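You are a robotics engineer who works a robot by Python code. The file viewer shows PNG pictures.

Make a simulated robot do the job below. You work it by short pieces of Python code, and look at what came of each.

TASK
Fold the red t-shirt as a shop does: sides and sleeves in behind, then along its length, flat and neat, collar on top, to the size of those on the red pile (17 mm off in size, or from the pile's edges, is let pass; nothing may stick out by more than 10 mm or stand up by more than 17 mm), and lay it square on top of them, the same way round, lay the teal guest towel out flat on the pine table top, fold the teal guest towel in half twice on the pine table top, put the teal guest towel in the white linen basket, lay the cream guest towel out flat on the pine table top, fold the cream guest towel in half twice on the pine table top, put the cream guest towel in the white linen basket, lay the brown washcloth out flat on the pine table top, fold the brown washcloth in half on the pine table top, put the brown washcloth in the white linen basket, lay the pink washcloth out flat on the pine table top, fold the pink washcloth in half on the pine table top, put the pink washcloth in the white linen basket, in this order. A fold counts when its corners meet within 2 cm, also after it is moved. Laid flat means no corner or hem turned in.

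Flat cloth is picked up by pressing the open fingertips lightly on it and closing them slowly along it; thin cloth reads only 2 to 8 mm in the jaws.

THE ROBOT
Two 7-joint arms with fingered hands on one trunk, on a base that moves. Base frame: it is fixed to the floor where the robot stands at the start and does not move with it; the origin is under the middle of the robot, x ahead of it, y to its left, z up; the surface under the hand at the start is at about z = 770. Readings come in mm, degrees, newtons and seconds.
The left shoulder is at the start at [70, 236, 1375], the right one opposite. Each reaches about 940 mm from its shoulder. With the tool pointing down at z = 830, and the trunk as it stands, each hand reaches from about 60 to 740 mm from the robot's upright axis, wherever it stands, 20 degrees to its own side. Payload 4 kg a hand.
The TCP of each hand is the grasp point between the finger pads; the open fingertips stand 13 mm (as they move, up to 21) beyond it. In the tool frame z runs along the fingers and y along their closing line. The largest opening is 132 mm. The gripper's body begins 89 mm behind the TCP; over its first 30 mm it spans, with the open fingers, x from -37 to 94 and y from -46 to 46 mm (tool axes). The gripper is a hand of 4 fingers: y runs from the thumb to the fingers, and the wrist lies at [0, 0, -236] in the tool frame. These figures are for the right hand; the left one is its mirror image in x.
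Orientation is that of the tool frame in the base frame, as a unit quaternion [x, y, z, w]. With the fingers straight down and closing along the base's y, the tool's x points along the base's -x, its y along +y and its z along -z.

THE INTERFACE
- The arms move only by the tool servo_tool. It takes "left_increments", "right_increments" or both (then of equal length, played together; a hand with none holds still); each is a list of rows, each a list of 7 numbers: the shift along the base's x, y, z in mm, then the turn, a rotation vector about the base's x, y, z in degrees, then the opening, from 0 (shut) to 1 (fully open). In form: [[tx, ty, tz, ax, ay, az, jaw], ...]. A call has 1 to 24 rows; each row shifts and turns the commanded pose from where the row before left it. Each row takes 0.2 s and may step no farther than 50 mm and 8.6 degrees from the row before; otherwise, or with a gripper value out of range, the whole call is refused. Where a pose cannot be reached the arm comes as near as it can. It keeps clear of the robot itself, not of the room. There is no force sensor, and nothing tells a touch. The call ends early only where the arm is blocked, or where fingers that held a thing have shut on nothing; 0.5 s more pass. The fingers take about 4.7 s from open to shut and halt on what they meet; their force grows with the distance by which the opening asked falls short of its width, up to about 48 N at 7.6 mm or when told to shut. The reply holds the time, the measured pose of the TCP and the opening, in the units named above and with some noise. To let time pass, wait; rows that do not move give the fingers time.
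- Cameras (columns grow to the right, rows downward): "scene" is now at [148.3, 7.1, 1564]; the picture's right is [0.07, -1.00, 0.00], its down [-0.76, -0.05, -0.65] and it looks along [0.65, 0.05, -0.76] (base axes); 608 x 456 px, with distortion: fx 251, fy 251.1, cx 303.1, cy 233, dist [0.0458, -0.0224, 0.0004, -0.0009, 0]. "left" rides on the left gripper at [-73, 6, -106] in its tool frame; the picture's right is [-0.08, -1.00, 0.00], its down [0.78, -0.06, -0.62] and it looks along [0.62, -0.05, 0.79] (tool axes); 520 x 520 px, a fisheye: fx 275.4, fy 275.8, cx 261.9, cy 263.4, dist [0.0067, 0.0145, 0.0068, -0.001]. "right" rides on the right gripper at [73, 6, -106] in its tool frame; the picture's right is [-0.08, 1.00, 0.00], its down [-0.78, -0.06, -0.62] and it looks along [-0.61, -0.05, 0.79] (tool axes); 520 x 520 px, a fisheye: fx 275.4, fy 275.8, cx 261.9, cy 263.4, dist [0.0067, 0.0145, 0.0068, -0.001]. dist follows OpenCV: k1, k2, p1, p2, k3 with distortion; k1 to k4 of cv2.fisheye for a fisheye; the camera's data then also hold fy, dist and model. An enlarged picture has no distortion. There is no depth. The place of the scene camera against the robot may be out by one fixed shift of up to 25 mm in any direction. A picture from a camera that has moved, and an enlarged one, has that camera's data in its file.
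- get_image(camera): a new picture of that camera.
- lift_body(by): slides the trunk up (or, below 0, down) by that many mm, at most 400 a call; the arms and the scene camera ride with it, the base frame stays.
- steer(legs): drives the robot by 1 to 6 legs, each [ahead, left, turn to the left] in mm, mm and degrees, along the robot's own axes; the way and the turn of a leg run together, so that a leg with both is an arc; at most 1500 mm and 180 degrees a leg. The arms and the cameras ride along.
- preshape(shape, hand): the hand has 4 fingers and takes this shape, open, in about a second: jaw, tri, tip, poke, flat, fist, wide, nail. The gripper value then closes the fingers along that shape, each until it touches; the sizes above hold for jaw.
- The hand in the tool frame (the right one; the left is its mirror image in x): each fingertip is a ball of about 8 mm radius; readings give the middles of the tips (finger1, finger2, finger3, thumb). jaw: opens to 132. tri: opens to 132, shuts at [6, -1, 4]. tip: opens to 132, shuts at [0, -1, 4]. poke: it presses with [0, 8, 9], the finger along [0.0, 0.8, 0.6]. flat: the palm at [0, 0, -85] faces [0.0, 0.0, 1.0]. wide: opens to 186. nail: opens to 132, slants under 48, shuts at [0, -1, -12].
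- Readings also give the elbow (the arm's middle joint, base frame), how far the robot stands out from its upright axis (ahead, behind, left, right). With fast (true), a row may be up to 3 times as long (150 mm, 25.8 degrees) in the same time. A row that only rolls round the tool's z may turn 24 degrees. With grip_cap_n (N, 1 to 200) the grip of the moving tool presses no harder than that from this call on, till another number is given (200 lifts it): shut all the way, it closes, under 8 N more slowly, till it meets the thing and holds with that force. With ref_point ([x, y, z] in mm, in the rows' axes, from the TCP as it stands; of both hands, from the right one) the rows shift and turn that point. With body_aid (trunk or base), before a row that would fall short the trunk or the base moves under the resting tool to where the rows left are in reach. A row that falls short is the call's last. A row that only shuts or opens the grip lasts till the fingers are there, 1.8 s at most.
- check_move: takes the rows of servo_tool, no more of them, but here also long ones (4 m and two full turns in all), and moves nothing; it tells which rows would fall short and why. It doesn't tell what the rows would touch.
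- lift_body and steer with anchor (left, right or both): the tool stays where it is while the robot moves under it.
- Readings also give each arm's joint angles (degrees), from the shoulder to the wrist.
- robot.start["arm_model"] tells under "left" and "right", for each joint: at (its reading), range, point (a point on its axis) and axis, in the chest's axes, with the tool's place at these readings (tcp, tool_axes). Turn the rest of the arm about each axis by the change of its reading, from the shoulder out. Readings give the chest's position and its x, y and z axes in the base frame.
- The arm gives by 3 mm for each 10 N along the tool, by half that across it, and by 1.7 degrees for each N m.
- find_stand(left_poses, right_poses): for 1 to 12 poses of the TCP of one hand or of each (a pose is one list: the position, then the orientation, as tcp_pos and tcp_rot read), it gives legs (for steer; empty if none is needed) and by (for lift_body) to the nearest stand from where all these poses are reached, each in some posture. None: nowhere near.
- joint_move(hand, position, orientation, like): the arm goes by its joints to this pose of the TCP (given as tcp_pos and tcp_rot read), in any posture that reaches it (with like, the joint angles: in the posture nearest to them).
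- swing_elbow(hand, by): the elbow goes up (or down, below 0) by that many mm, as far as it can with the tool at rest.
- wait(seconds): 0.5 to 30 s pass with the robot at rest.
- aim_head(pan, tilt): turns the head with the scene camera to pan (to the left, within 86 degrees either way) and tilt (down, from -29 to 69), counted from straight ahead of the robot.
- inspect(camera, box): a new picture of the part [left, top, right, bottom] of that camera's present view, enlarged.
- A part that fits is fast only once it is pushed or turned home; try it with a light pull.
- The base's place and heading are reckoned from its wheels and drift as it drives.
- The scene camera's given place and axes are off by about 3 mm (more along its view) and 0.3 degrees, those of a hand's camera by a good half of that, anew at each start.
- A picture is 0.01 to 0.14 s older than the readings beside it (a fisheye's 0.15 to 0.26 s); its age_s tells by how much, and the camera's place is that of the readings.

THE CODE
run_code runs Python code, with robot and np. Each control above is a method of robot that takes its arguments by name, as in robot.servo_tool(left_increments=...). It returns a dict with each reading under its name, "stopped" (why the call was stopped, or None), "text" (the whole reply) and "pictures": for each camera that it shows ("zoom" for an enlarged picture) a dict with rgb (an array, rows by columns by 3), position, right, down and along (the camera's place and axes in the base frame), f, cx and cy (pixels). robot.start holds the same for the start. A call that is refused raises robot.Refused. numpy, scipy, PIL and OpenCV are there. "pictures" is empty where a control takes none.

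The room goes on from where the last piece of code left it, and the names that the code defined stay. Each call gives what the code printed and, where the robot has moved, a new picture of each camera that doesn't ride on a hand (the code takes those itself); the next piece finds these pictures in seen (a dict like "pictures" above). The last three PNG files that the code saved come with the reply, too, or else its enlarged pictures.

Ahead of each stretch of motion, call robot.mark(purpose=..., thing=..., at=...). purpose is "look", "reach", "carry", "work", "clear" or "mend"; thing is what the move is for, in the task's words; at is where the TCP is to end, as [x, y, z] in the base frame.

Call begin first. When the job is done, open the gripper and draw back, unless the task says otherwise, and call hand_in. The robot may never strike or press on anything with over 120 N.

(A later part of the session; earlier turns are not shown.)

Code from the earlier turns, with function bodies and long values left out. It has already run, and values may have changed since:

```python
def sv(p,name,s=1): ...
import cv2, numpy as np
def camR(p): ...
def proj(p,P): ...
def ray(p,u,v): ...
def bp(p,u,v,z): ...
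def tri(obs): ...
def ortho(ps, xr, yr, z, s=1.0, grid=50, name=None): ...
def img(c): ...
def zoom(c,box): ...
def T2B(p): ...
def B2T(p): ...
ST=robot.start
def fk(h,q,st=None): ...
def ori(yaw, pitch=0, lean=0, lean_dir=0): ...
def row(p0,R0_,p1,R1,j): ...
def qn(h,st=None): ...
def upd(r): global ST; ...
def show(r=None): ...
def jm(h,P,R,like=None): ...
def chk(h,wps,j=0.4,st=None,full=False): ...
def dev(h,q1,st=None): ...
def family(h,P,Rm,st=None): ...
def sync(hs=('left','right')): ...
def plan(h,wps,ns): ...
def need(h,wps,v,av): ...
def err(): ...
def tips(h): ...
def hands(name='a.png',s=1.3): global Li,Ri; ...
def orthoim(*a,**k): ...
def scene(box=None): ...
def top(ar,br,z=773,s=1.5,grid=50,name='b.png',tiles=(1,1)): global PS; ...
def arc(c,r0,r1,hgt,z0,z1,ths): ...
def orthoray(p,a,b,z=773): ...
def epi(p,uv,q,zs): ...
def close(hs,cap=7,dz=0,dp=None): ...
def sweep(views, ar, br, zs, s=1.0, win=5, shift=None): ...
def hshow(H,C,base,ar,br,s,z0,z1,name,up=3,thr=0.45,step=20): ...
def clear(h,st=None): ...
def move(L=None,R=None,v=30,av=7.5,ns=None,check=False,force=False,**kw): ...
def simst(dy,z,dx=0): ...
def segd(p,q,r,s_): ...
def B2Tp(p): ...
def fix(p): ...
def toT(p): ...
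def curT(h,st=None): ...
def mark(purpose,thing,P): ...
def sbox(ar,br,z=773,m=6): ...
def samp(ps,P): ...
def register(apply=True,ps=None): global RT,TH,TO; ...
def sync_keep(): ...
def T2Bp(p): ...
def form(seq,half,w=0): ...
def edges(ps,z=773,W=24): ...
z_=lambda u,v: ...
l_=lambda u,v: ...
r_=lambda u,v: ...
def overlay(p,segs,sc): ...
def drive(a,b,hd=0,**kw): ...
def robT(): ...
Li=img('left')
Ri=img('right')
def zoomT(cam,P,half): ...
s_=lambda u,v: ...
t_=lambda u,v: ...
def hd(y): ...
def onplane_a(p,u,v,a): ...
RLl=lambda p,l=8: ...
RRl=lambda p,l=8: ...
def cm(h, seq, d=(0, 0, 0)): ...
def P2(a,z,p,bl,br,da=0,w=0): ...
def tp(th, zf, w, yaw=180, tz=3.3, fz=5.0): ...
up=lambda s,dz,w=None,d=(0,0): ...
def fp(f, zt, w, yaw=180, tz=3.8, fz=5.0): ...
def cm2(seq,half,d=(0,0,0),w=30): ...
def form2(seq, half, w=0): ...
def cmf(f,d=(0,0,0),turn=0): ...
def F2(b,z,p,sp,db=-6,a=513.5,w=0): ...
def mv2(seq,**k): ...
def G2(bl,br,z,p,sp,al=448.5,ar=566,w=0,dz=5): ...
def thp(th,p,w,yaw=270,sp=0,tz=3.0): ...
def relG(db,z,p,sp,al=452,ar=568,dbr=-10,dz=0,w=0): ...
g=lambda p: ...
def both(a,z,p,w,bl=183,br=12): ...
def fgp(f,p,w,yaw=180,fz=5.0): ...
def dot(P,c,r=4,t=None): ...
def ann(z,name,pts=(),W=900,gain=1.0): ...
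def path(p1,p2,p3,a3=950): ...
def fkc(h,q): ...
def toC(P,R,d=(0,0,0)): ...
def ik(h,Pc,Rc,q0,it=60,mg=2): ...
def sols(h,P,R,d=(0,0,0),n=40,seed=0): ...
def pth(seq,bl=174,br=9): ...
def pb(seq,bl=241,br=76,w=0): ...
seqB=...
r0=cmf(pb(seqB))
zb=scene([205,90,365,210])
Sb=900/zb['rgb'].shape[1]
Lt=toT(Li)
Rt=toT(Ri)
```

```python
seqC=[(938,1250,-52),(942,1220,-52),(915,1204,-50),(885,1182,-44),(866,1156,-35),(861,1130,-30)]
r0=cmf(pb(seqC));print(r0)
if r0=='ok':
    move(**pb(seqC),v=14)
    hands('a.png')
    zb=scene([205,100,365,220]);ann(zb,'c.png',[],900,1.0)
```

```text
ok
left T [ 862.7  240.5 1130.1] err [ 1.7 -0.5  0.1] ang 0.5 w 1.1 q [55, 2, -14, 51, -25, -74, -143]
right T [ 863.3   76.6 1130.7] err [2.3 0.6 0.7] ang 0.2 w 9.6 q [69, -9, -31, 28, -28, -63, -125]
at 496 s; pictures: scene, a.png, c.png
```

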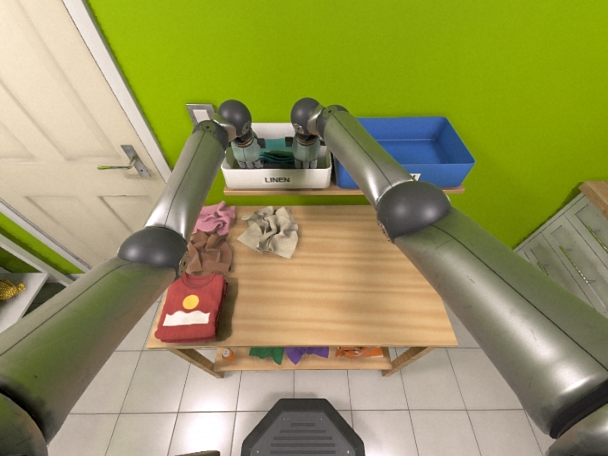

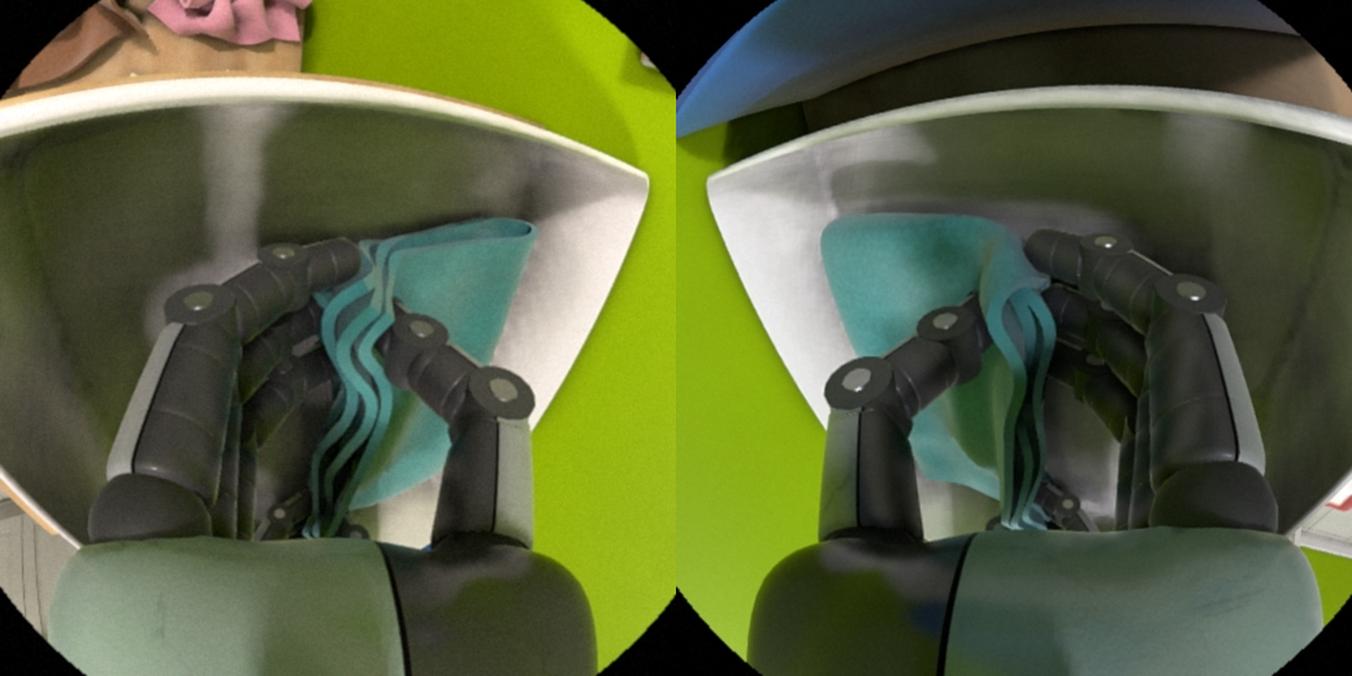

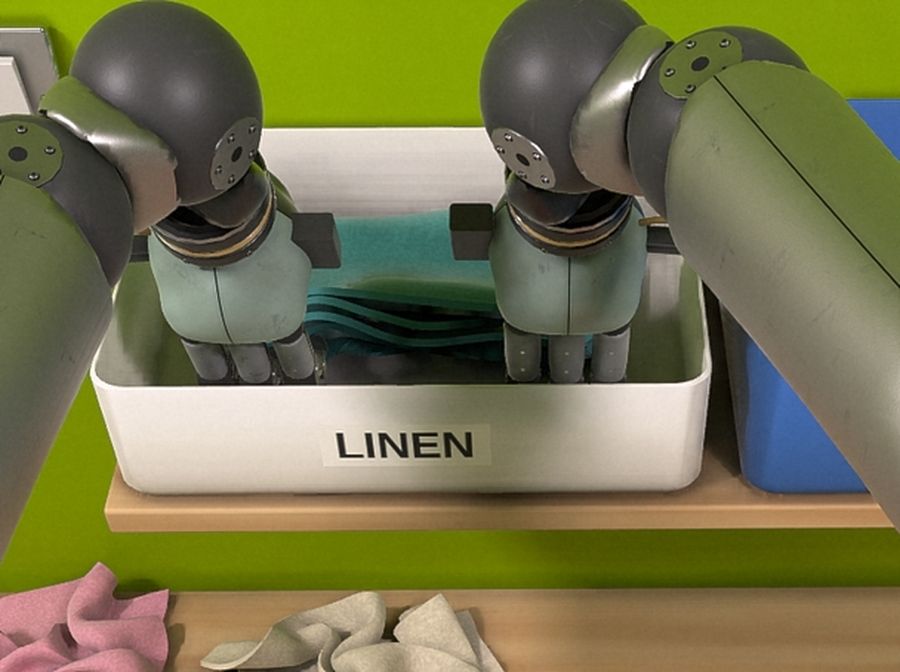

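```python
mark('clear','teal guest towel',(830,158,1250))
def pb2(seq,bl=241,br=76):
    return dict(L=[(np.array([a,bl,z]),ori(180,p),w) for a,z,p,w in seq],R=[(np.array([a,br,z]),ori(180,p),w) for a,z,p,w in seq])
move(**pb2([(867,1132,-30,28),(860,1142,-30,32),(848,1165,-31,34),(835,1200,-34,34),(815,1245,-38,34)]),ns=[5,2,2,2,2])
hands('a.png')
zb=scene([215,115,345,200]);ann(zb,'c.png',[],1000,1.0)
```

```text
left T [ 815.8  240.  1245. ] err [ 0.8 -1.  -0. ] ang 0.5 w 34.0 q [48, -1, -6, 80, -31, -90, -142]
right T [ 815.    74.5 1246.1] err [-0.  -1.5  1.1] ang 0.0 w 33.7 q [59, -5, -23, 65, -46, -84, -111]
at 499 s; pictures: scene, a.png, c.png
```

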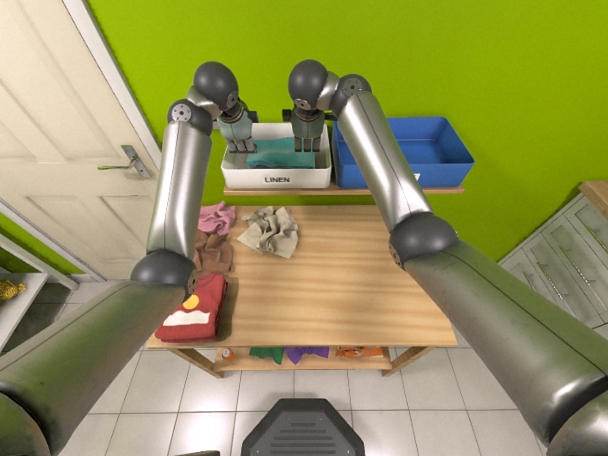

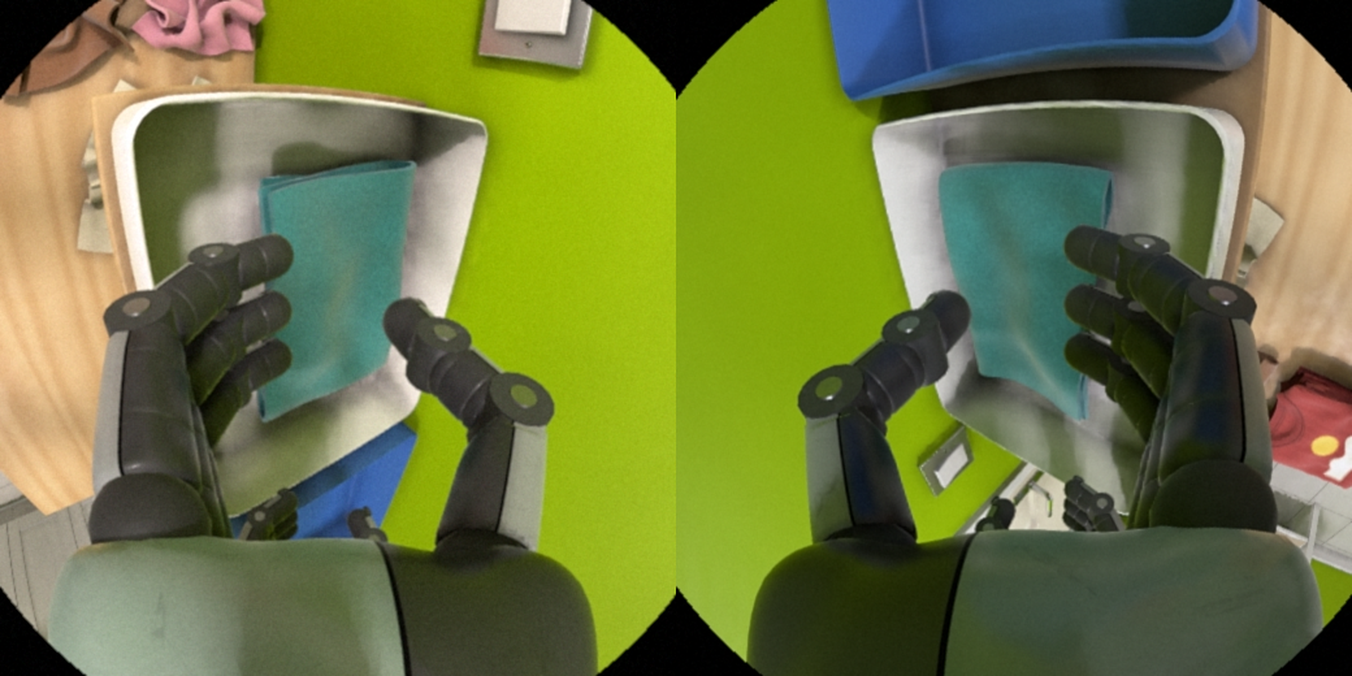

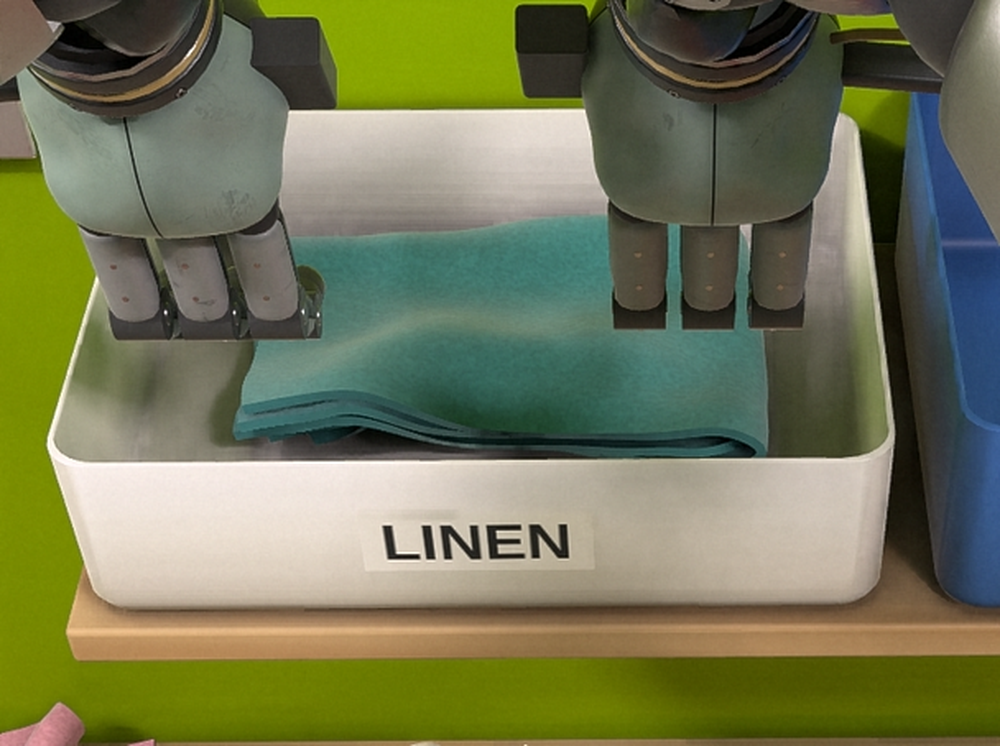

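```python
zb=scene([238,152,286,176]);ann(zb,'c.png',[],1100,1.7)
zl=toT(zoom('left',[180,110,270,200]));ann(zl,'a.png',[],750,1.6)
zr=toT(zoom('right',[265,260,335,330]));ann(zr,'b.png',[],750,1.6)
```

```text
at 499 s; pictures: c.png, a.png, b.png
```

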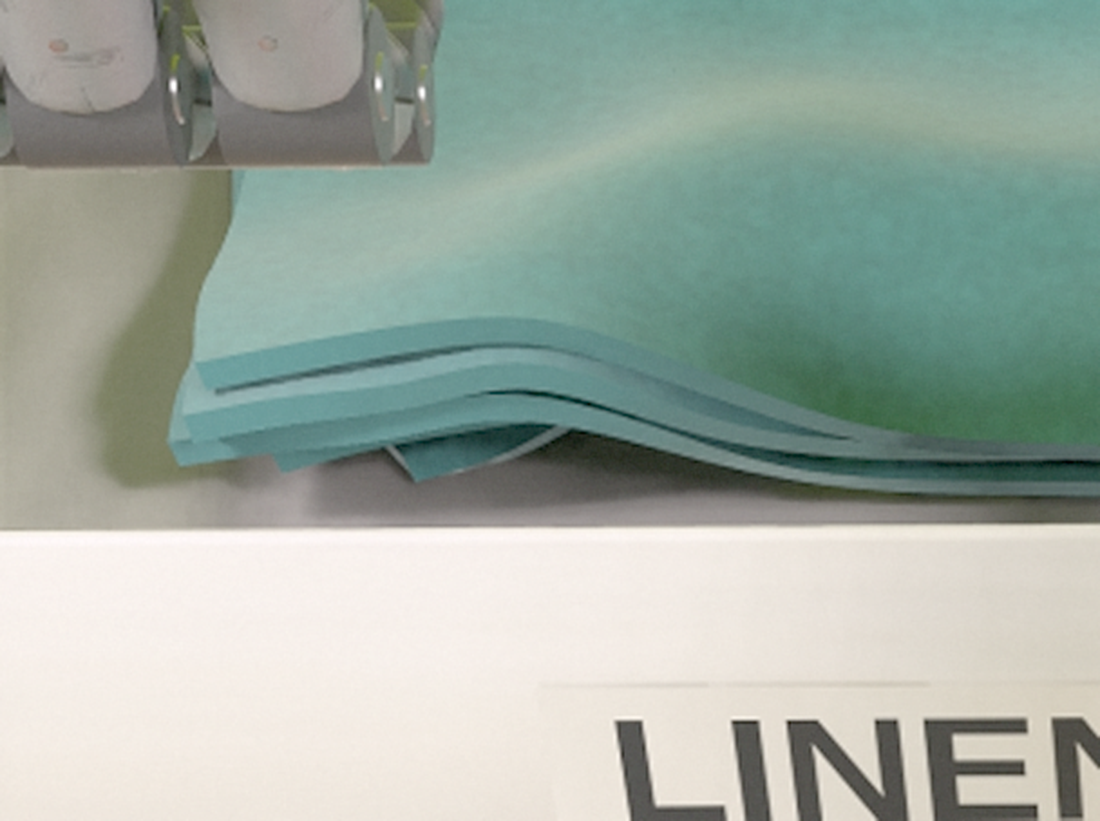

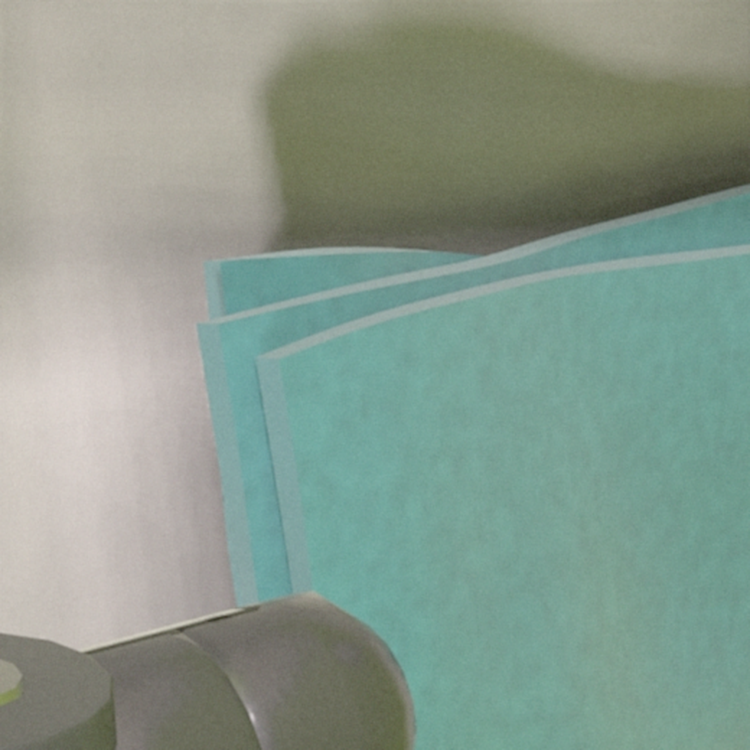

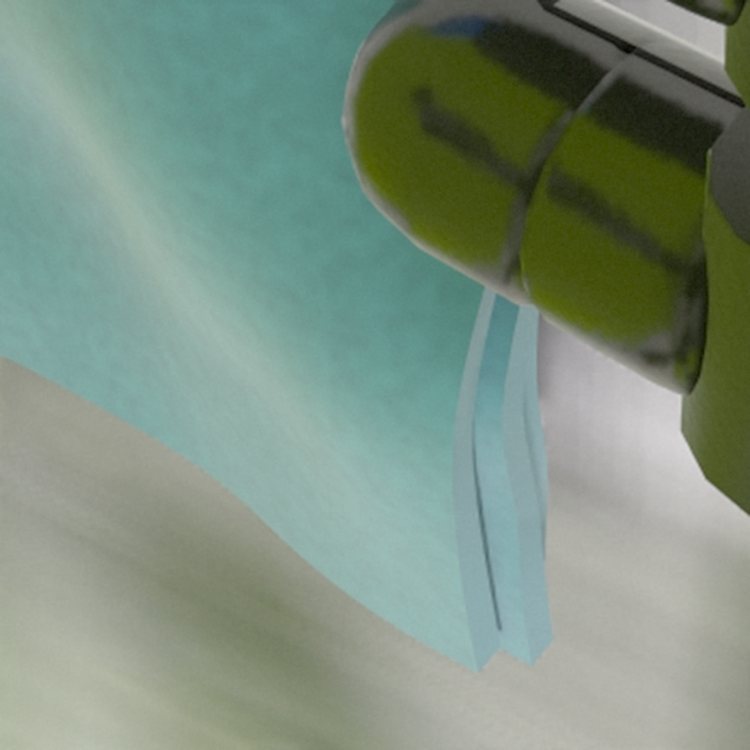

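```python
Sb=1100/zb['rgb'].shape[1];Sl=750/zl['rgb'].shape[1];Sr=750/zr['rgb'].shape[1]
print('L1b',tri([(zl,282/Sl,358/Sl),(zb,197/Sb,364/Sb),(zr,478/Sr,668/Sr)]))
print('L2b',tri([(zl,215/Sl,325/Sl),(zb,183/Sb,414/Sb),(zr,532/Sr,662/Sr)]))
print('L2a',tri([(zl,220/Sl,263/Sl),(zb,170/Sb,441/Sb)]))
for uv in[(285,470),(415,481),(390,447),(565,430),(275,457),(900,497),(520,317),(520,420)]:
    print(uv,[bp(zb,uv[0]/Sb,uv[1]/Sb,z).round().tolist() for z in(1097,1102,1110,1120)])
print(zb['position'])
```

```text
L1b (array([ 842.9,  259.5, 1137.8]), array([2.8, 2.5, 0.6]))
L2b (array([ 838.8,  261.7, 1132.1]), array([2.4, 2.2, 0.3]))
L2a (array([ 844.8,  265.6, 1122.6]), array([2.3, 2.3]))
(285, 470) [[869.0, 258.0, 1097.0], [863.0, 257.0, 1102.0], [852.0, 254.0, 1110.0], [839.0, 251.0, 1120.0]]
(415, 481) [[866.0, 239.0, 1097.0], [860.0, 238.0, 1102.0], [850.0, 235.0, 1110.0], [837.0, 232.0, 1120.0]]
(390, 447) [[874.0, 244.0, 1097.0], [868.0, 242.0, 1102.0], [857.0, 240.0, 1110.0], [844.0, 237.0, 1120.0]]
(565, 430) [[878.0, 218.0, 1097.0], [872.0, 217.0, 1102.0], [861.0, 215.0, 1110.0], [848.0, 212.0, 1120.0]]
(275, 457) [[872.0, 260.0, 1097.0], [866.0, 259.0, 1102.0], [855.0, 256.0, 1110.0], [842.0, 253.0, 1120.0]]
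(900, 497) [[863.0, 168.0, 1097.0], [856.0, 167.0, 1102.0], [846.0, 166.0, 1110.0], [833.0, 164.0, 1120.0]]
(520, 317) [[905.0, 228.0, 1097.0], [899.0, 226.0, 1102.0], [888.0, 224.0, 1110.0], [874.0, 221.0, 1120.0]]
(520, 420) [[881.0, 225.0, 1097.0], [874.0, 224.0, 1102.0], [863.0, 222.0, 1110.0], [850.0, 219.0, 1120.0]]
[ 175.    84.5 1630.3]
at 499 s; pictures: none, as the robot has not moved
```

```python
mark('look','teal guest towel',(765,262,1214))
move(L=[((765,262,1214),ori(155,-55),24)],v=20)
hands('b.png')
zl=zoomT('left',(860,245,1108),38);ann(zl,'a.png',[],1000,1.7);print(zl['position'])
```

```text
left T [ 766.8  260.8 1214.2] err [ 1.8 -1.2  0.2] ang 0.3 w 24.4 q [34, -3, 19, 93, -70, -67, -146]
right T [ 816.2   74.5 1245.8] err [ 1.2 -1.5  0.8] ang 0.0 w 33.7 q [59, -5, -23, 65, -46, -84, -111]
[ 715.8  365.4 1270. ]
at 501 s; pictures: scene, b.png, a.png
```

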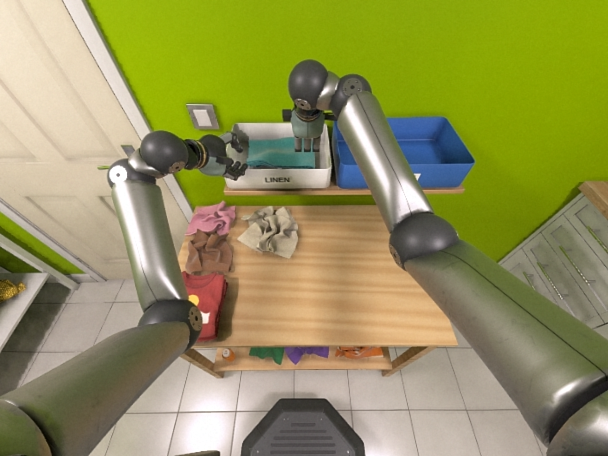

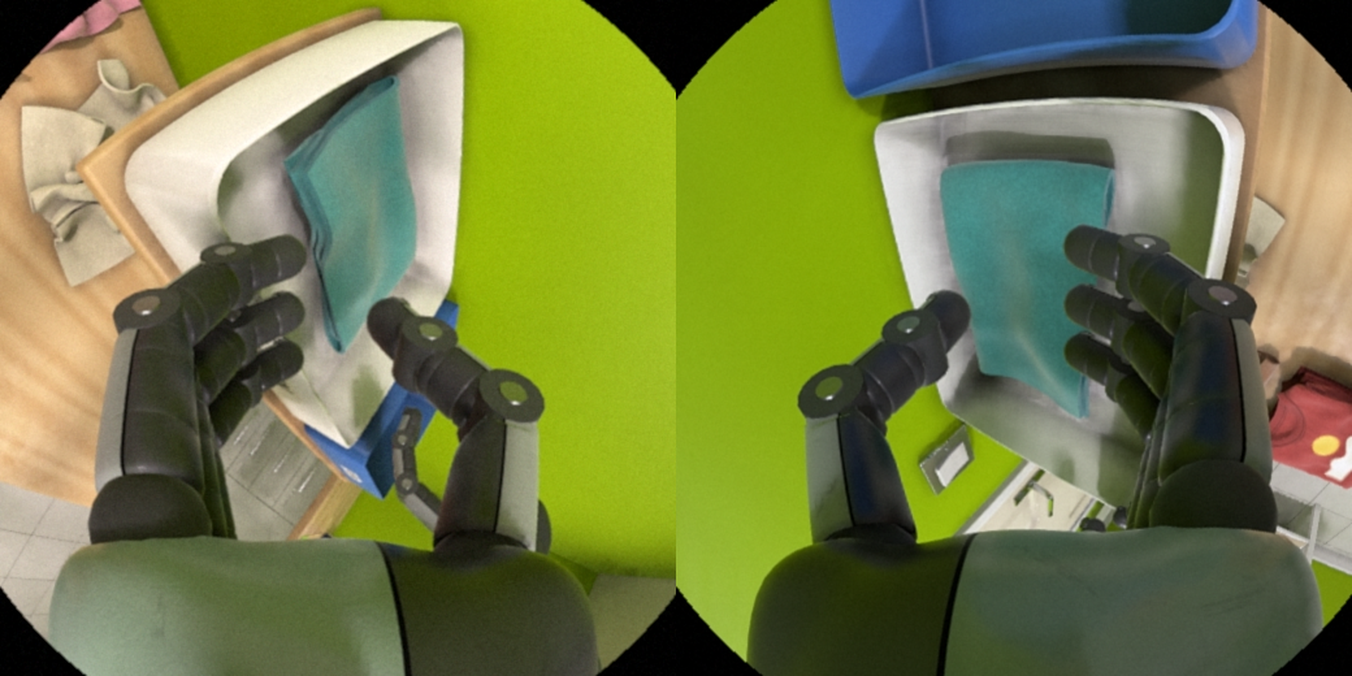

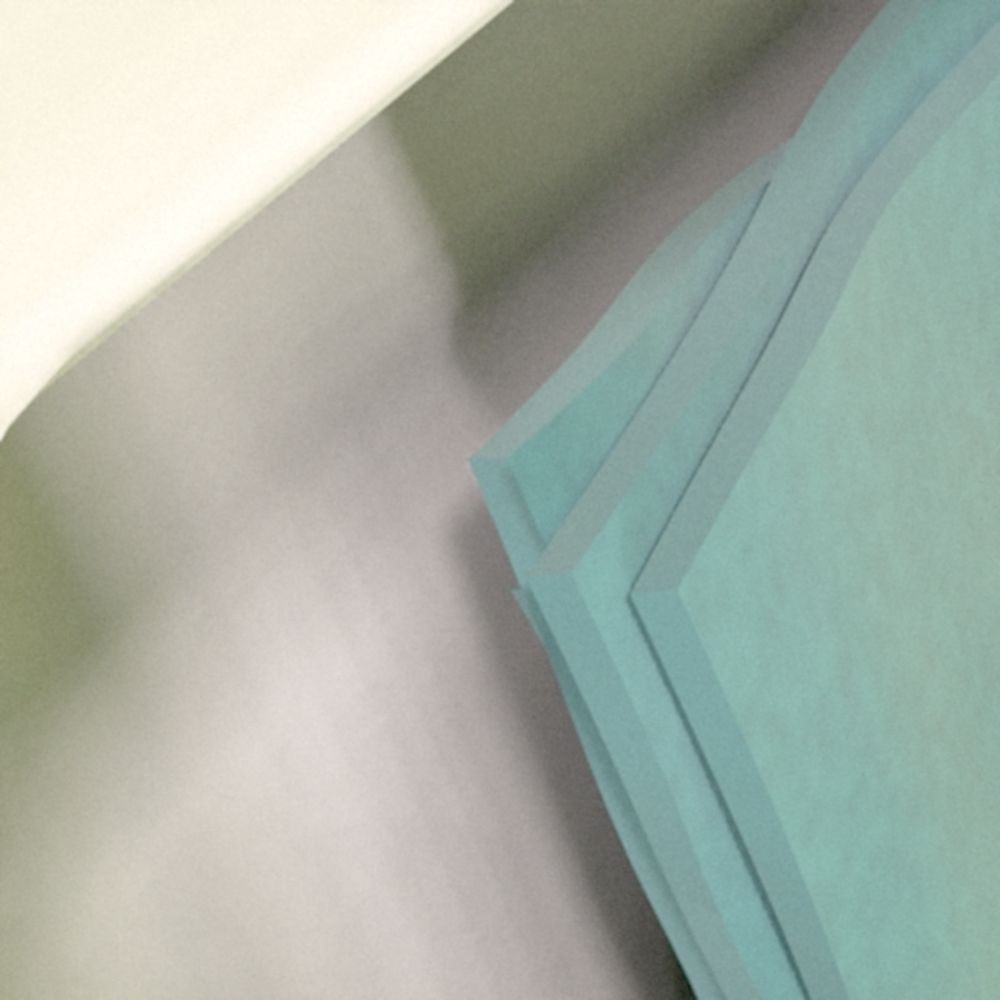

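```python
Sl=1000/zl['rgb'].shape[1]
for uv in[(283,471),(415,481),(178,465)]: print(uv,tri([(zl,514/Sl,591/Sl),(zb,uv[0]/Sb,uv[1]/Sb)]))
print('L2a',tri([(zl,470/Sl,462/Sl),(zb,178/Sb,465/Sb)]),'L1b',tri([(zl,682/Sl,590/Sl),(zb,197/Sb,364/Sb)]),'L2b',tri([(zl,578/Sl,570/Sl),(zb,183/Sb,414/Sb)]))
zb2=scene([236,130,326,178]);ann(zb2,'c.png',[],1300,1.6)
zl3=toT(zoom('left',[190,100,330,280]));ann(zl3,'a.png',[],750,1.7)
```

```text
(283, 471) (array([ 846.8,  252.3, 1116.1]), array([1.8, 1.8]))
(415, 481) (array([ 863.6,  238.4, 1099.3]), array([0., 0.]))
(178, 465) (array([ 834. ,  262.9, 1128.7]), array([3.2, 3.2]))
L2a (array([ 842.4,  265.7, 1120.7]), array([1.9, 1.9])) L1b (array([ 841.9,  260. , 1138.3]), array([2.1, 2.1])) L2b (array([ 838.5,  262.4, 1132.5]), array([2., 2.]))
at 501 s; pictures: c.png, a.png
```

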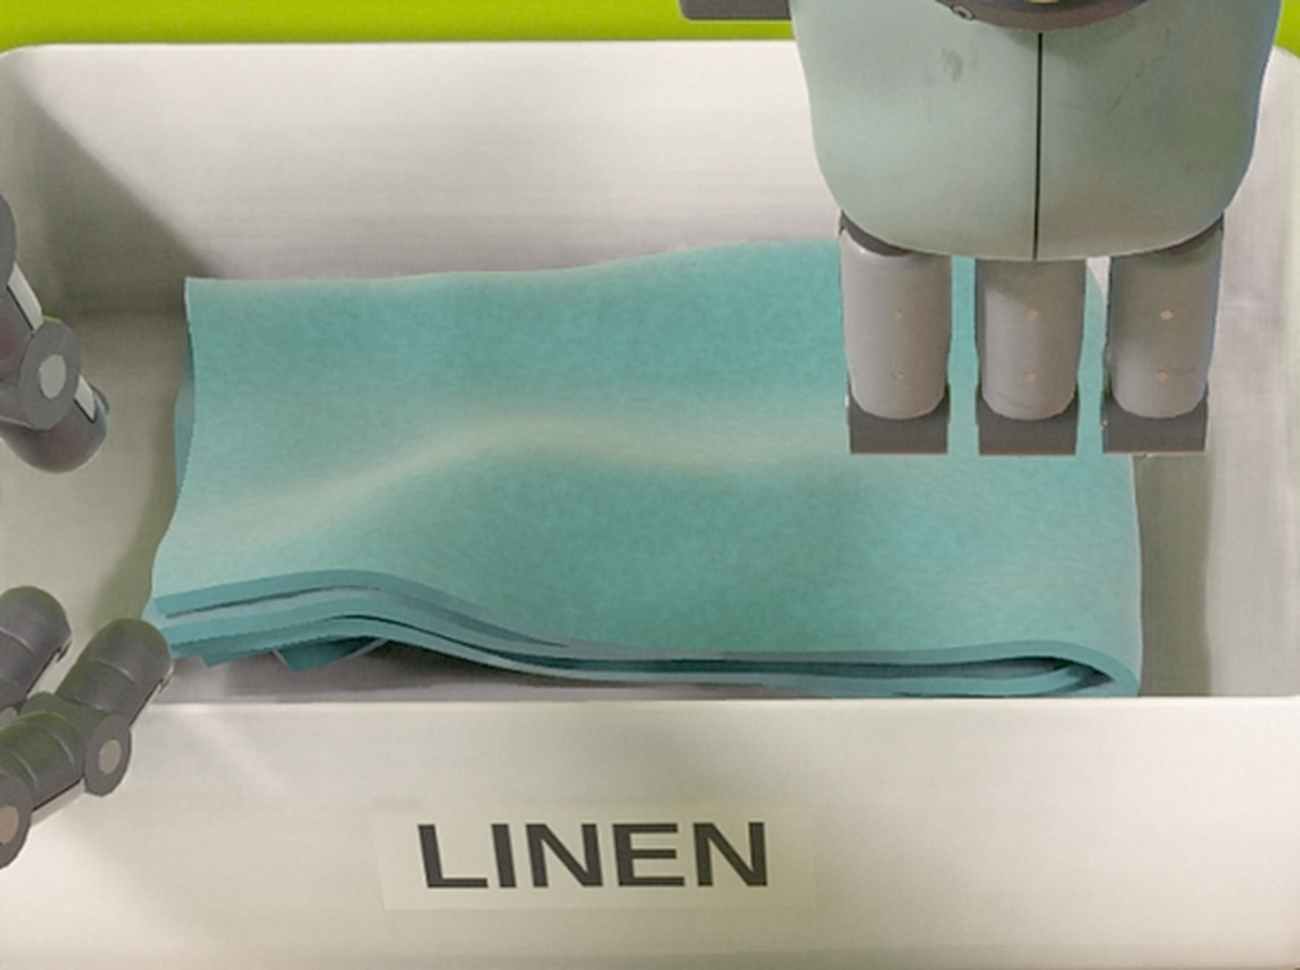

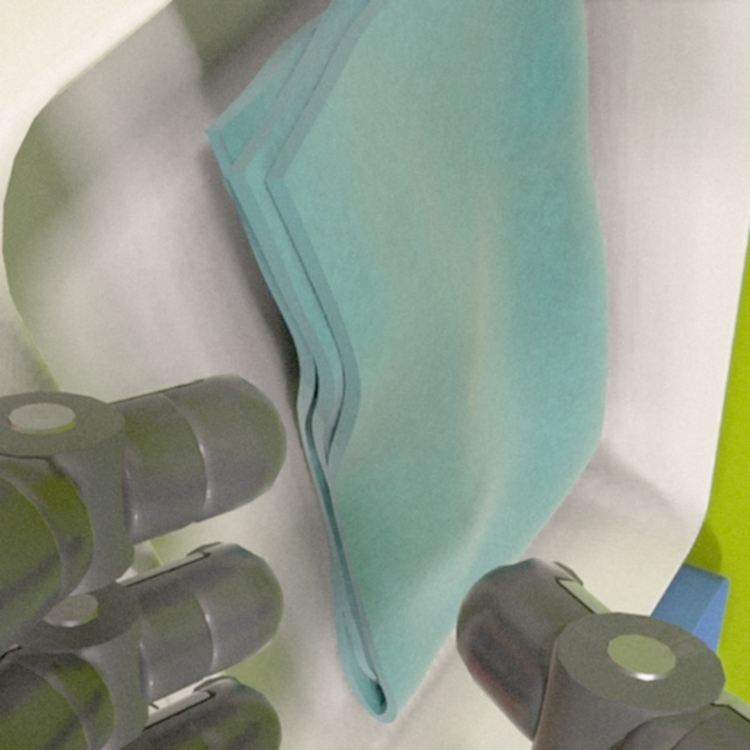

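```python
def toolpt(h,pic,u,v,x):
    p,R=curT(h);q=toT(pic);d=R.T@ray(q,u,v);o=R.T@(np.array(q['position'])-p);return (o+d*(x-o[0])/d[0]).round(1)
for n,uv in dict(pip=(146,303),pip_out=(113,318),dip=(222,250),mcp=(150,515),mcp_out=(92,515),palm_out=(50,610),th_pip=(513,390),th_out=(545,400)).items():
    print(n,[toolpt('left',Li,uv[0]/1.3,uv[1]/1.3,x).tolist() for x in((-33,) if 'th' not in n else(-10,))])
for n,uv in dict(pip=(1222,296),pip_out=(1256,305),mcp_out=(1272,510),palm_out=(1300,610)).items():
    print('R',n,toolpt('right',Ri,(uv[0]-676)/1.3,uv[1]/1.3,33))
# front rim
Sb2=1300/zb2['rgb'].shape[1];Lt=toT(Li);Rt=toT(Ri)
for z in(1165,1169,1173): print(z,bp(zb2,650/Sb2,702/Sb2,z),bp(Rt,(1226-676)/1.3,200/1.3,z),bp(Rt,(1240-676)/1.3,200/1.3,z))
print('right end front',tri([(zb2,1075/Sb2,645/Sb2),(Rt,(1105-676)/1.3,180/1.3)]))
zr=zoomT('right',(850,65,1110),40);ann(zr,'b.png',[((845,b,1120),'red',str(b)) for b in(50,70,90)],800,1.6)
```

```text
pip [[-33.0, 45.6, -44.8]]
pip_out [[-33.0, 51.1, -51.0]]
dip [[-33.0, 35.7, -16.2]]
mcp [[-33.0, 25.6, -90.7]]
mcp_out [[-33.0, 33.6, -92.5]]
palm_out [[-33.0, 34.6, -105.4]]
th_pip [[-10.0, -47.7, -41.9]]
th_out [[-10.0, -57.2, -45.7]]
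R pip [ 33.   51.3 -41.1]
R pip_out [ 33.   58.8 -45.4]
R mcp_out [ 33.   35.9 -92. ]
R palm_out [  33.    34.6 -105.2]
1165 [ 768.7  146.  1165. ] [ 762.3   38.1 1165. ] [ 756.3   36.6 1165. ]
1169 [ 763.6  145.5 1169. ] [ 761.9   37.2 1169. ] [ 756.    35.7 1169. ]
1173 [ 758.5  145.  1173. ] [ 761.5   36.3 1173. ] [ 755.8   34.8 1173. ]
right end front (array([ 843.9,   54.6, 1119.1]), array([4., 4.]))
at 501 s; pictures: b.png
```

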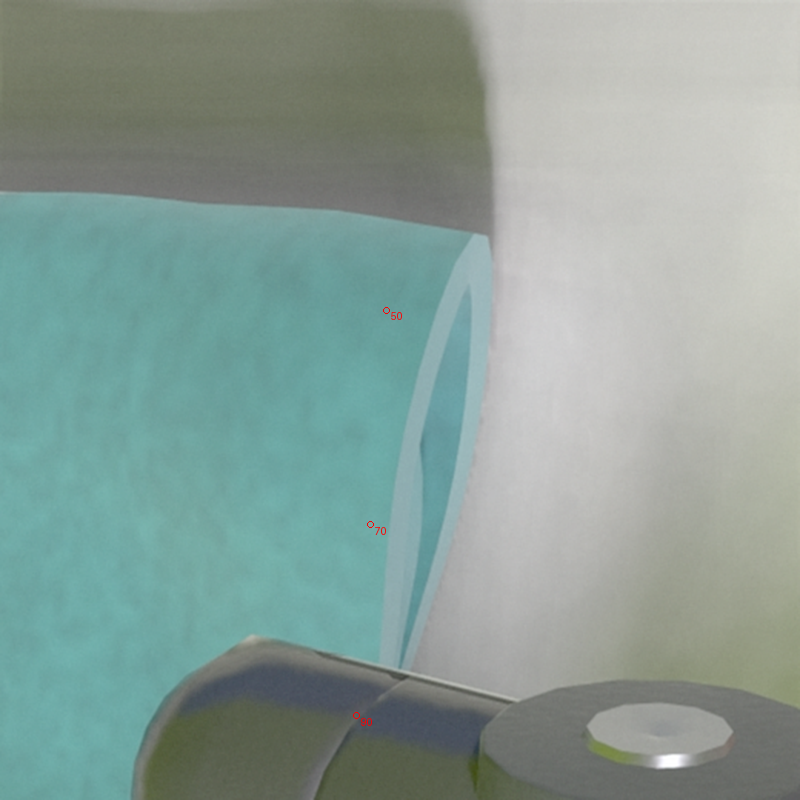

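```python
def cmf2(f,d):
    # reach test with my own IK, from the present joints, robot shifted by d
    out={}
    for h,k in(('left','L'),('right','R')):
        q=qn(h);es=[]
        for P,R,w in f[k]:
            Pc,Rc=toC(P,R,np.array(d,float));q,e,p=ik(h,Pc,Rc,q,it=150);es.append((round(e),int(q[3])))
        out[h]=es
    return out
seqD=[(850,1170,-25),(850,1120,-20),(870,1126,-35),(905,1200,-25),(925,1235,-22),(920,1222,-20),(880,1213,-20),(835,1180,-22),(850,1128,-28)]
for d in[(36,67,0),(44,67,0),(36,67,-50)]:
    print(d,cmf(pb(seqD,238,76),d=d));print(cmf2(pb(seqD,238,76),d))
print(ST['stands out'],robT())
sc=scene();print([bp(sc,303,398,z).round() for z in(150,200,250,300)])
```

```text
(36, 67, 0) left  row 5, 6 (row 5: the arm is stretched; short by 16.0 mm and 1.0 degrees; anothe | right row 5, 6 (row 5: the arm is stretched; short by 18.0 mm and 1.0 degrees; anothe
{'left': [(0, 57), (0, 47), (0, 60), (0, 31), (12, 4), (17, 4), (17, 4), (49, 4), (51, 4)], 'right': [(0, 51), (0, 40), (0, 57), (0, 22), (13, 24), (16, 24), (0, 40), (0, 62), (0, 62)]}
(44, 67, 0) left  row 5, 6 (row 5: the arm is stretched; short by 5.0 mm and 0.0 degrees; another | right row 5, 6 (row 5: the arm is stretched; short by 7.0 mm and 0.0 degrees; another
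{'left': [(0, 60), (0, 50), (0, 63), (0, 36), (2, 6), (7, 8), (22, 4), (55, 4), (56, 4)], 'right': [(0, 54), (0, 44), (0, 60), (0, 28), (6, 9), (7, 19), (0, 44), (0, 65), (0, 64)]}
(36, 67, -50) left  row 5, 6 (row 5: the arm is stretched; short by 17.0 mm and 1.0 degrees; anothe | right row 5, 6 (row 5: the arm is stretched; short by 18.0 mm and 1.0 degrees; anothe
{'left': [(0, 57), (0, 48), (0, 62), (0, 29), (16, 4), (18, 4), (16, 4), (50, 4), (55, 4)], 'right': [(0, 52), (0, 42), (0, 59), (0, 22), (15, 24), (17, 24), (0, 39), (0, 63), (0, 64)]}
[830.0, 290.0, 370.0, 300.0] [26.1 90.7 -0.1]
[array([299.,  84., 150.]), array([295.,  84., 200.]), array([291.,  84., 250.]), array([287.,  84., 300.])]
at 501 s; pictures: scene
```

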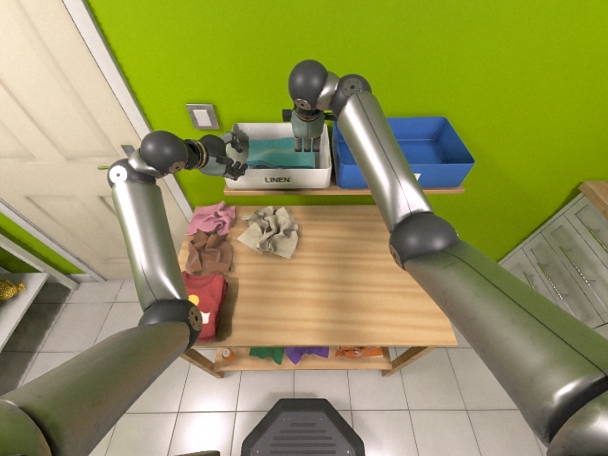

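```python
mark('mend','teal guest towel',(852,158,1150))
drive(66,158,anchor='both')
Lp=fgp((826,236,1140),-18,38);Rp=fgp((826,76,1140),-18,34)
move(L=[((815,245,1225),ori(175,-35),34),up(Lp,30),Lp],R=[((835,76,1225),ori(180,-28),34),up(Rp,30),Rp],v=22)
print(tips('left'),tips('right'))
hands('a.png')
```

```text
leg [39.9 67.3  0.1] stopped None now [ 65.7 157.4   0.1]
left T [ 849.3  236.2 1154.2] err [-0.8  0.2  1.1] ang 0.1 w 37.0 q [60, -7, -8, 48, -38, -90, -132]
right T [ 847.2   76.2 1152.9] err [-1.   0.2  0.4] ang 0.2 w 33.7 q [62, -6, -9, 45, -49, -88, -121]
[[ 825.1  258.5 1140.4]
 [ 825.   236.  1141.8]
 [ 825.8  212.9 1140.6]
 [ 877.1  236.  1159. ]] [[ 825.7   52.6 1140. ]
 [ 824.3   76.3 1140.5]
 [ 825.    98.9 1139.7]
 [ 874.4   76.3 1157.7]]
at 506 s; pictures: scene, a.png
```

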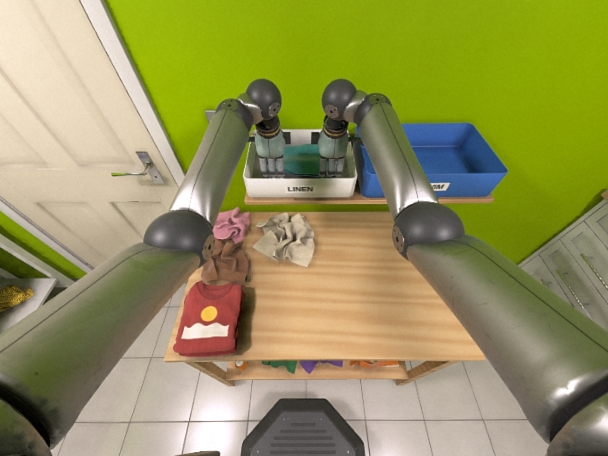

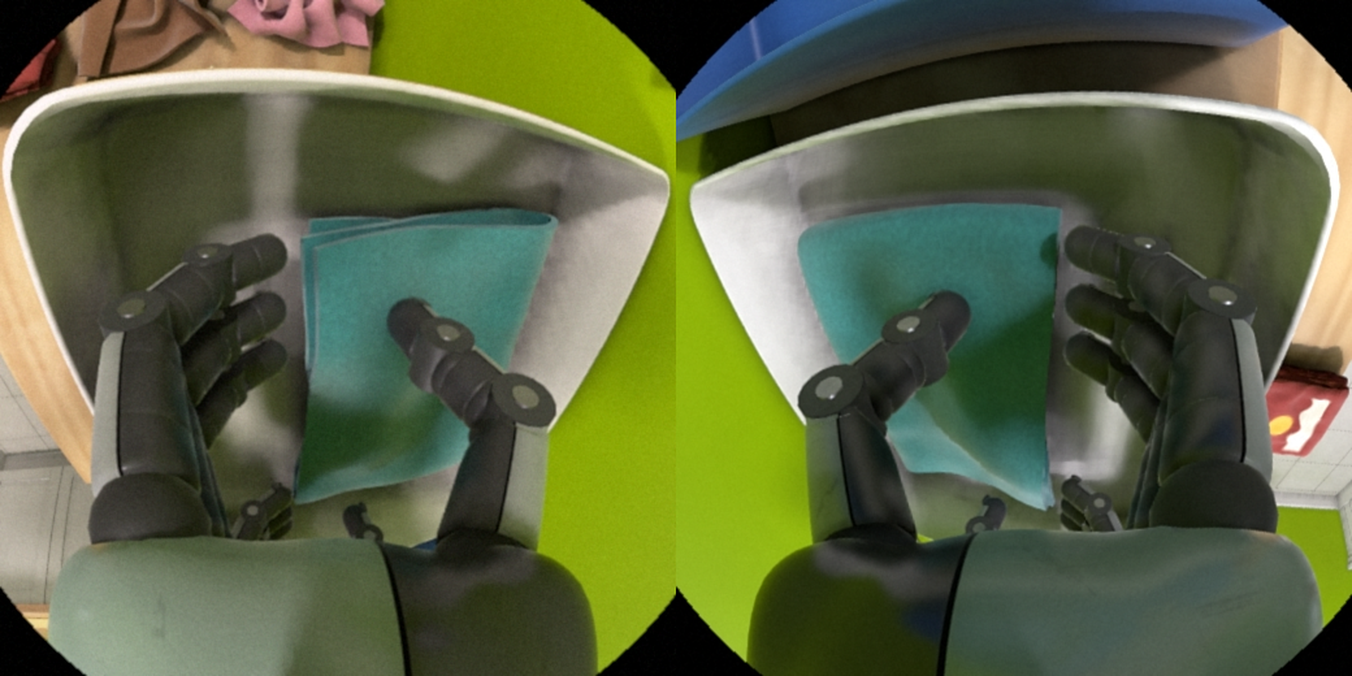

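```python
Lt=toT(Li);Rt=toT(Ri)
for n,uv,z in[('L1b',(314,250),1138),('L2b',(303,238),1132),('L2a',(310,220),1122),('edge',(309,370),1125)]: print(n,bp(Lt,uv[0]/1.3,uv[1]/1.3,z))
for n,uv,z in[('Rc',(1060,208),1110),('Re',(1055,300),1117),('Re2',(1050,400),1113)]: print(n,bp(Rt,(uv[0]-676)/1.3,uv[1]/1.3,z))
print('rim',bp(Lt,14/1.3,190/1.3,1169),bp(Lt,50/1.3,300/1.3,1169),bp(Rt,(1330-676)/1.3,180/1.3,1169),bp(Rt,(1290-676)/1.3,310/1.3,1169))
print('corner L1b',tri([(Lt,314/1.3,250/1.3),(Rt,(1046-676)/1.3,505/1.3)]))
print('right end',tri([(Lt,297/1.3,500/1.3),(Rt,(1060-676)/1.3,208/1.3)]))
```

```text
L1b [ 842.6  257.5 1138. ]
L2b [ 839.8  260.  1132. ]
L2a [ 844.7  263.4 1122. ]
edge [ 846.   187.1 1125. ]
Rc [ 839.5   46.4 1110. ]
Re [ 841.1   87.5 1117. ]
Re2 [ 845.7  159.  1113. ]
rim [ 760.7  296.9 1169. ] [ 761.2  266.8 1169. ] [ 763.1   12.9 1169. ] [ 763.3   47.8 1169. ]
corner L1b (array([ 843.7,  255.7, 1134.2]), array([0.1, 0.1]))
right end (array([ 837.9,   42.8, 1121.8]), array([1., 1.]))
at 506 s; pictures: none, as the robot has not moved
```

```python
Ls=[fgp((827,236,1108),-24,40),fgp((855,236,1107.5),-34,44),fgp((861,236,1120),-40,38),fgp((866,236,1133),-47,28)]
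R0=fgp((827,74,1112),-18,27);R1=fgp((829,74,1105.5),-16,25)
Rs=[R0,R1,R1,R1]
mv2(list(zip(Ls,Rs)),ns=[3,4,2,3])
print(tips('left'),tips('right'))
zl=toT(zoom('left',[150,150,390,390]));zr=toT(zoom('right',[160,150,400,390]))
sv(np.hstack([(255*(z['rgb']/255.)**(1/1.5)).astype(np.uint8) for z in(zl,zr)]),'a.png',1.35)
```

```text
left T [ 875.5  235.9 1154.1] err [-1.9 -0.1  1.6] ang 0.3 w 28.9 q [48, 9, -36, 73, -20, -67, -124]
right T [ 847.1   75.  1120. ] err [-0.3  1.   4. ] ang 0.4 w 22.9 q [63, -5, -12, 38, -45, -82, -123]
[[ 864.2  259.3 1134.6]
 [ 864.4  236.2 1135. ]
 [ 863.8  213.1 1133.5]
 [ 894.   236.5 1168.8]] [[ 832.1   51.5 1109.4]
 [ 830.4   75.5 1110.8]
 [ 831.4   97.7 1109.6]
 [ 865.4   74.8 1123.2]]
at 510 s; pictures: scene, a.png
```

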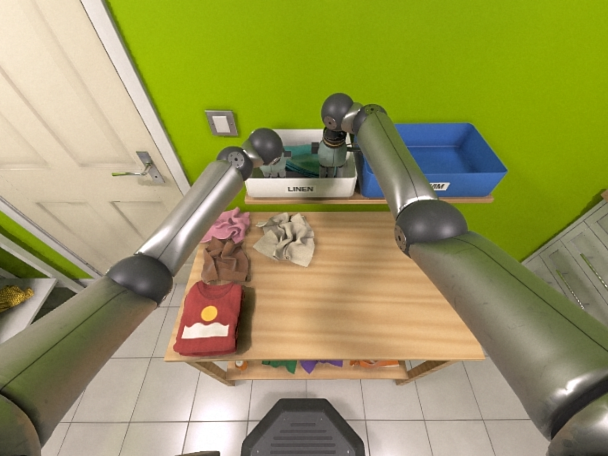

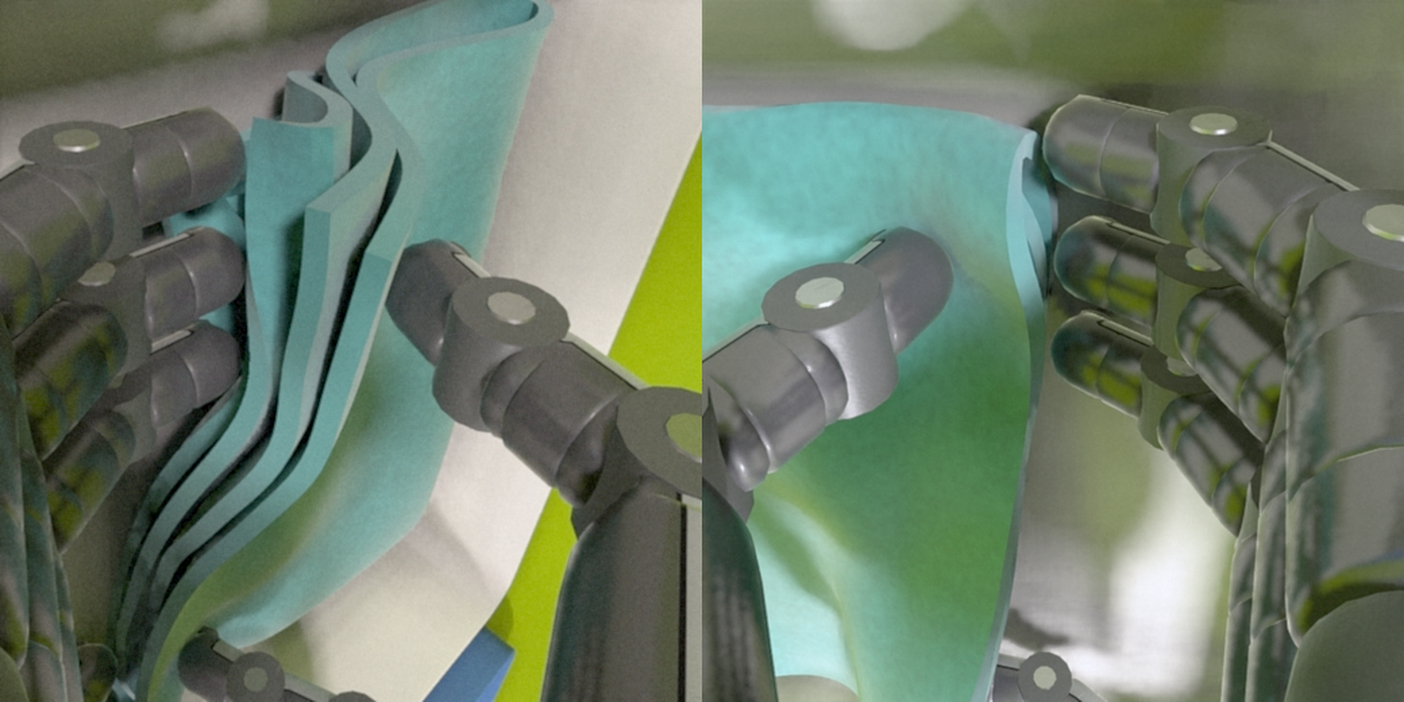

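```python
p,R=curT('left')
def tl(z,u,v,xs,h='left'):
    p,R=curT(h);d=R.T@ray(z,u,v);o=R.T@(np.array(z['position'])-p);return [np.round(o+d*(x-o[0])/d[0],1).tolist() for x in xs]
for n,uv,xs in[('L2a c',(252,120),(-20,-25,-30)),('L2b c',(305,208),(-20,-25,-30)),('L1b c',(365,255),(-15,-20,-25)),('L1a c',(240,185),(-5,-10,-15)),('L2a e',(250,330),(5,0,-5,-10)),('L2b e',(285,370),(0,-5,-10))]:
    print(n,tl(zl,uv[0]/1.35,uv[1]/1.35,xs))
print(ST['left_fingertips'])
z1=toT(zoom('left',[195,185,285,305]));ann(z1,'a.png',[],750,1.9)
z2=zoomT('right',(862,235,1142),28);ann(z2,'b.png',[],750,1.9)
z3=scene([262,150,302,180]);ann(z3,'c.png',[],900,1.9)
```

```text
L2a c [[-20.0, 15.8, 27.8], [-25.0, 14.9, 15.2], [-30.0, 14.0, 2.7]]
L2b c [[-20.0, 4.6, -6.8], [-25.0, 4.7, -16.1], [-30.0, 4.8, -25.4]]
L1b c [[-15.0, -5.3, -11.6], [-20.0, -4.4, -19.7], [-25.0, -3.4, -27.8]]
L1a c [[-5.0, 18.3, 29.2], [-10.0, 17.4, 19.4], [-15.0, 16.5, 9.5]]
L2a e [[5.0, 13.0, -7.3], [0.0, 12.6, -13.6], [-5.0, 12.1, -19.9], [-10.0, 11.6, -26.2]]
L2b e [[0.0, 6.2, -23.2], [-5.0, 6.2, -28.9], [-10.0, 6.2, -34.5]]
[[-23.5, 21.9, 5.1], [-0.4, 21.5, 4.9], [22.7, 23.1, 5.5], [-0.5, -23.4, 3.5]]
at 510 s; pictures: a.png, b.png, c.png
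```

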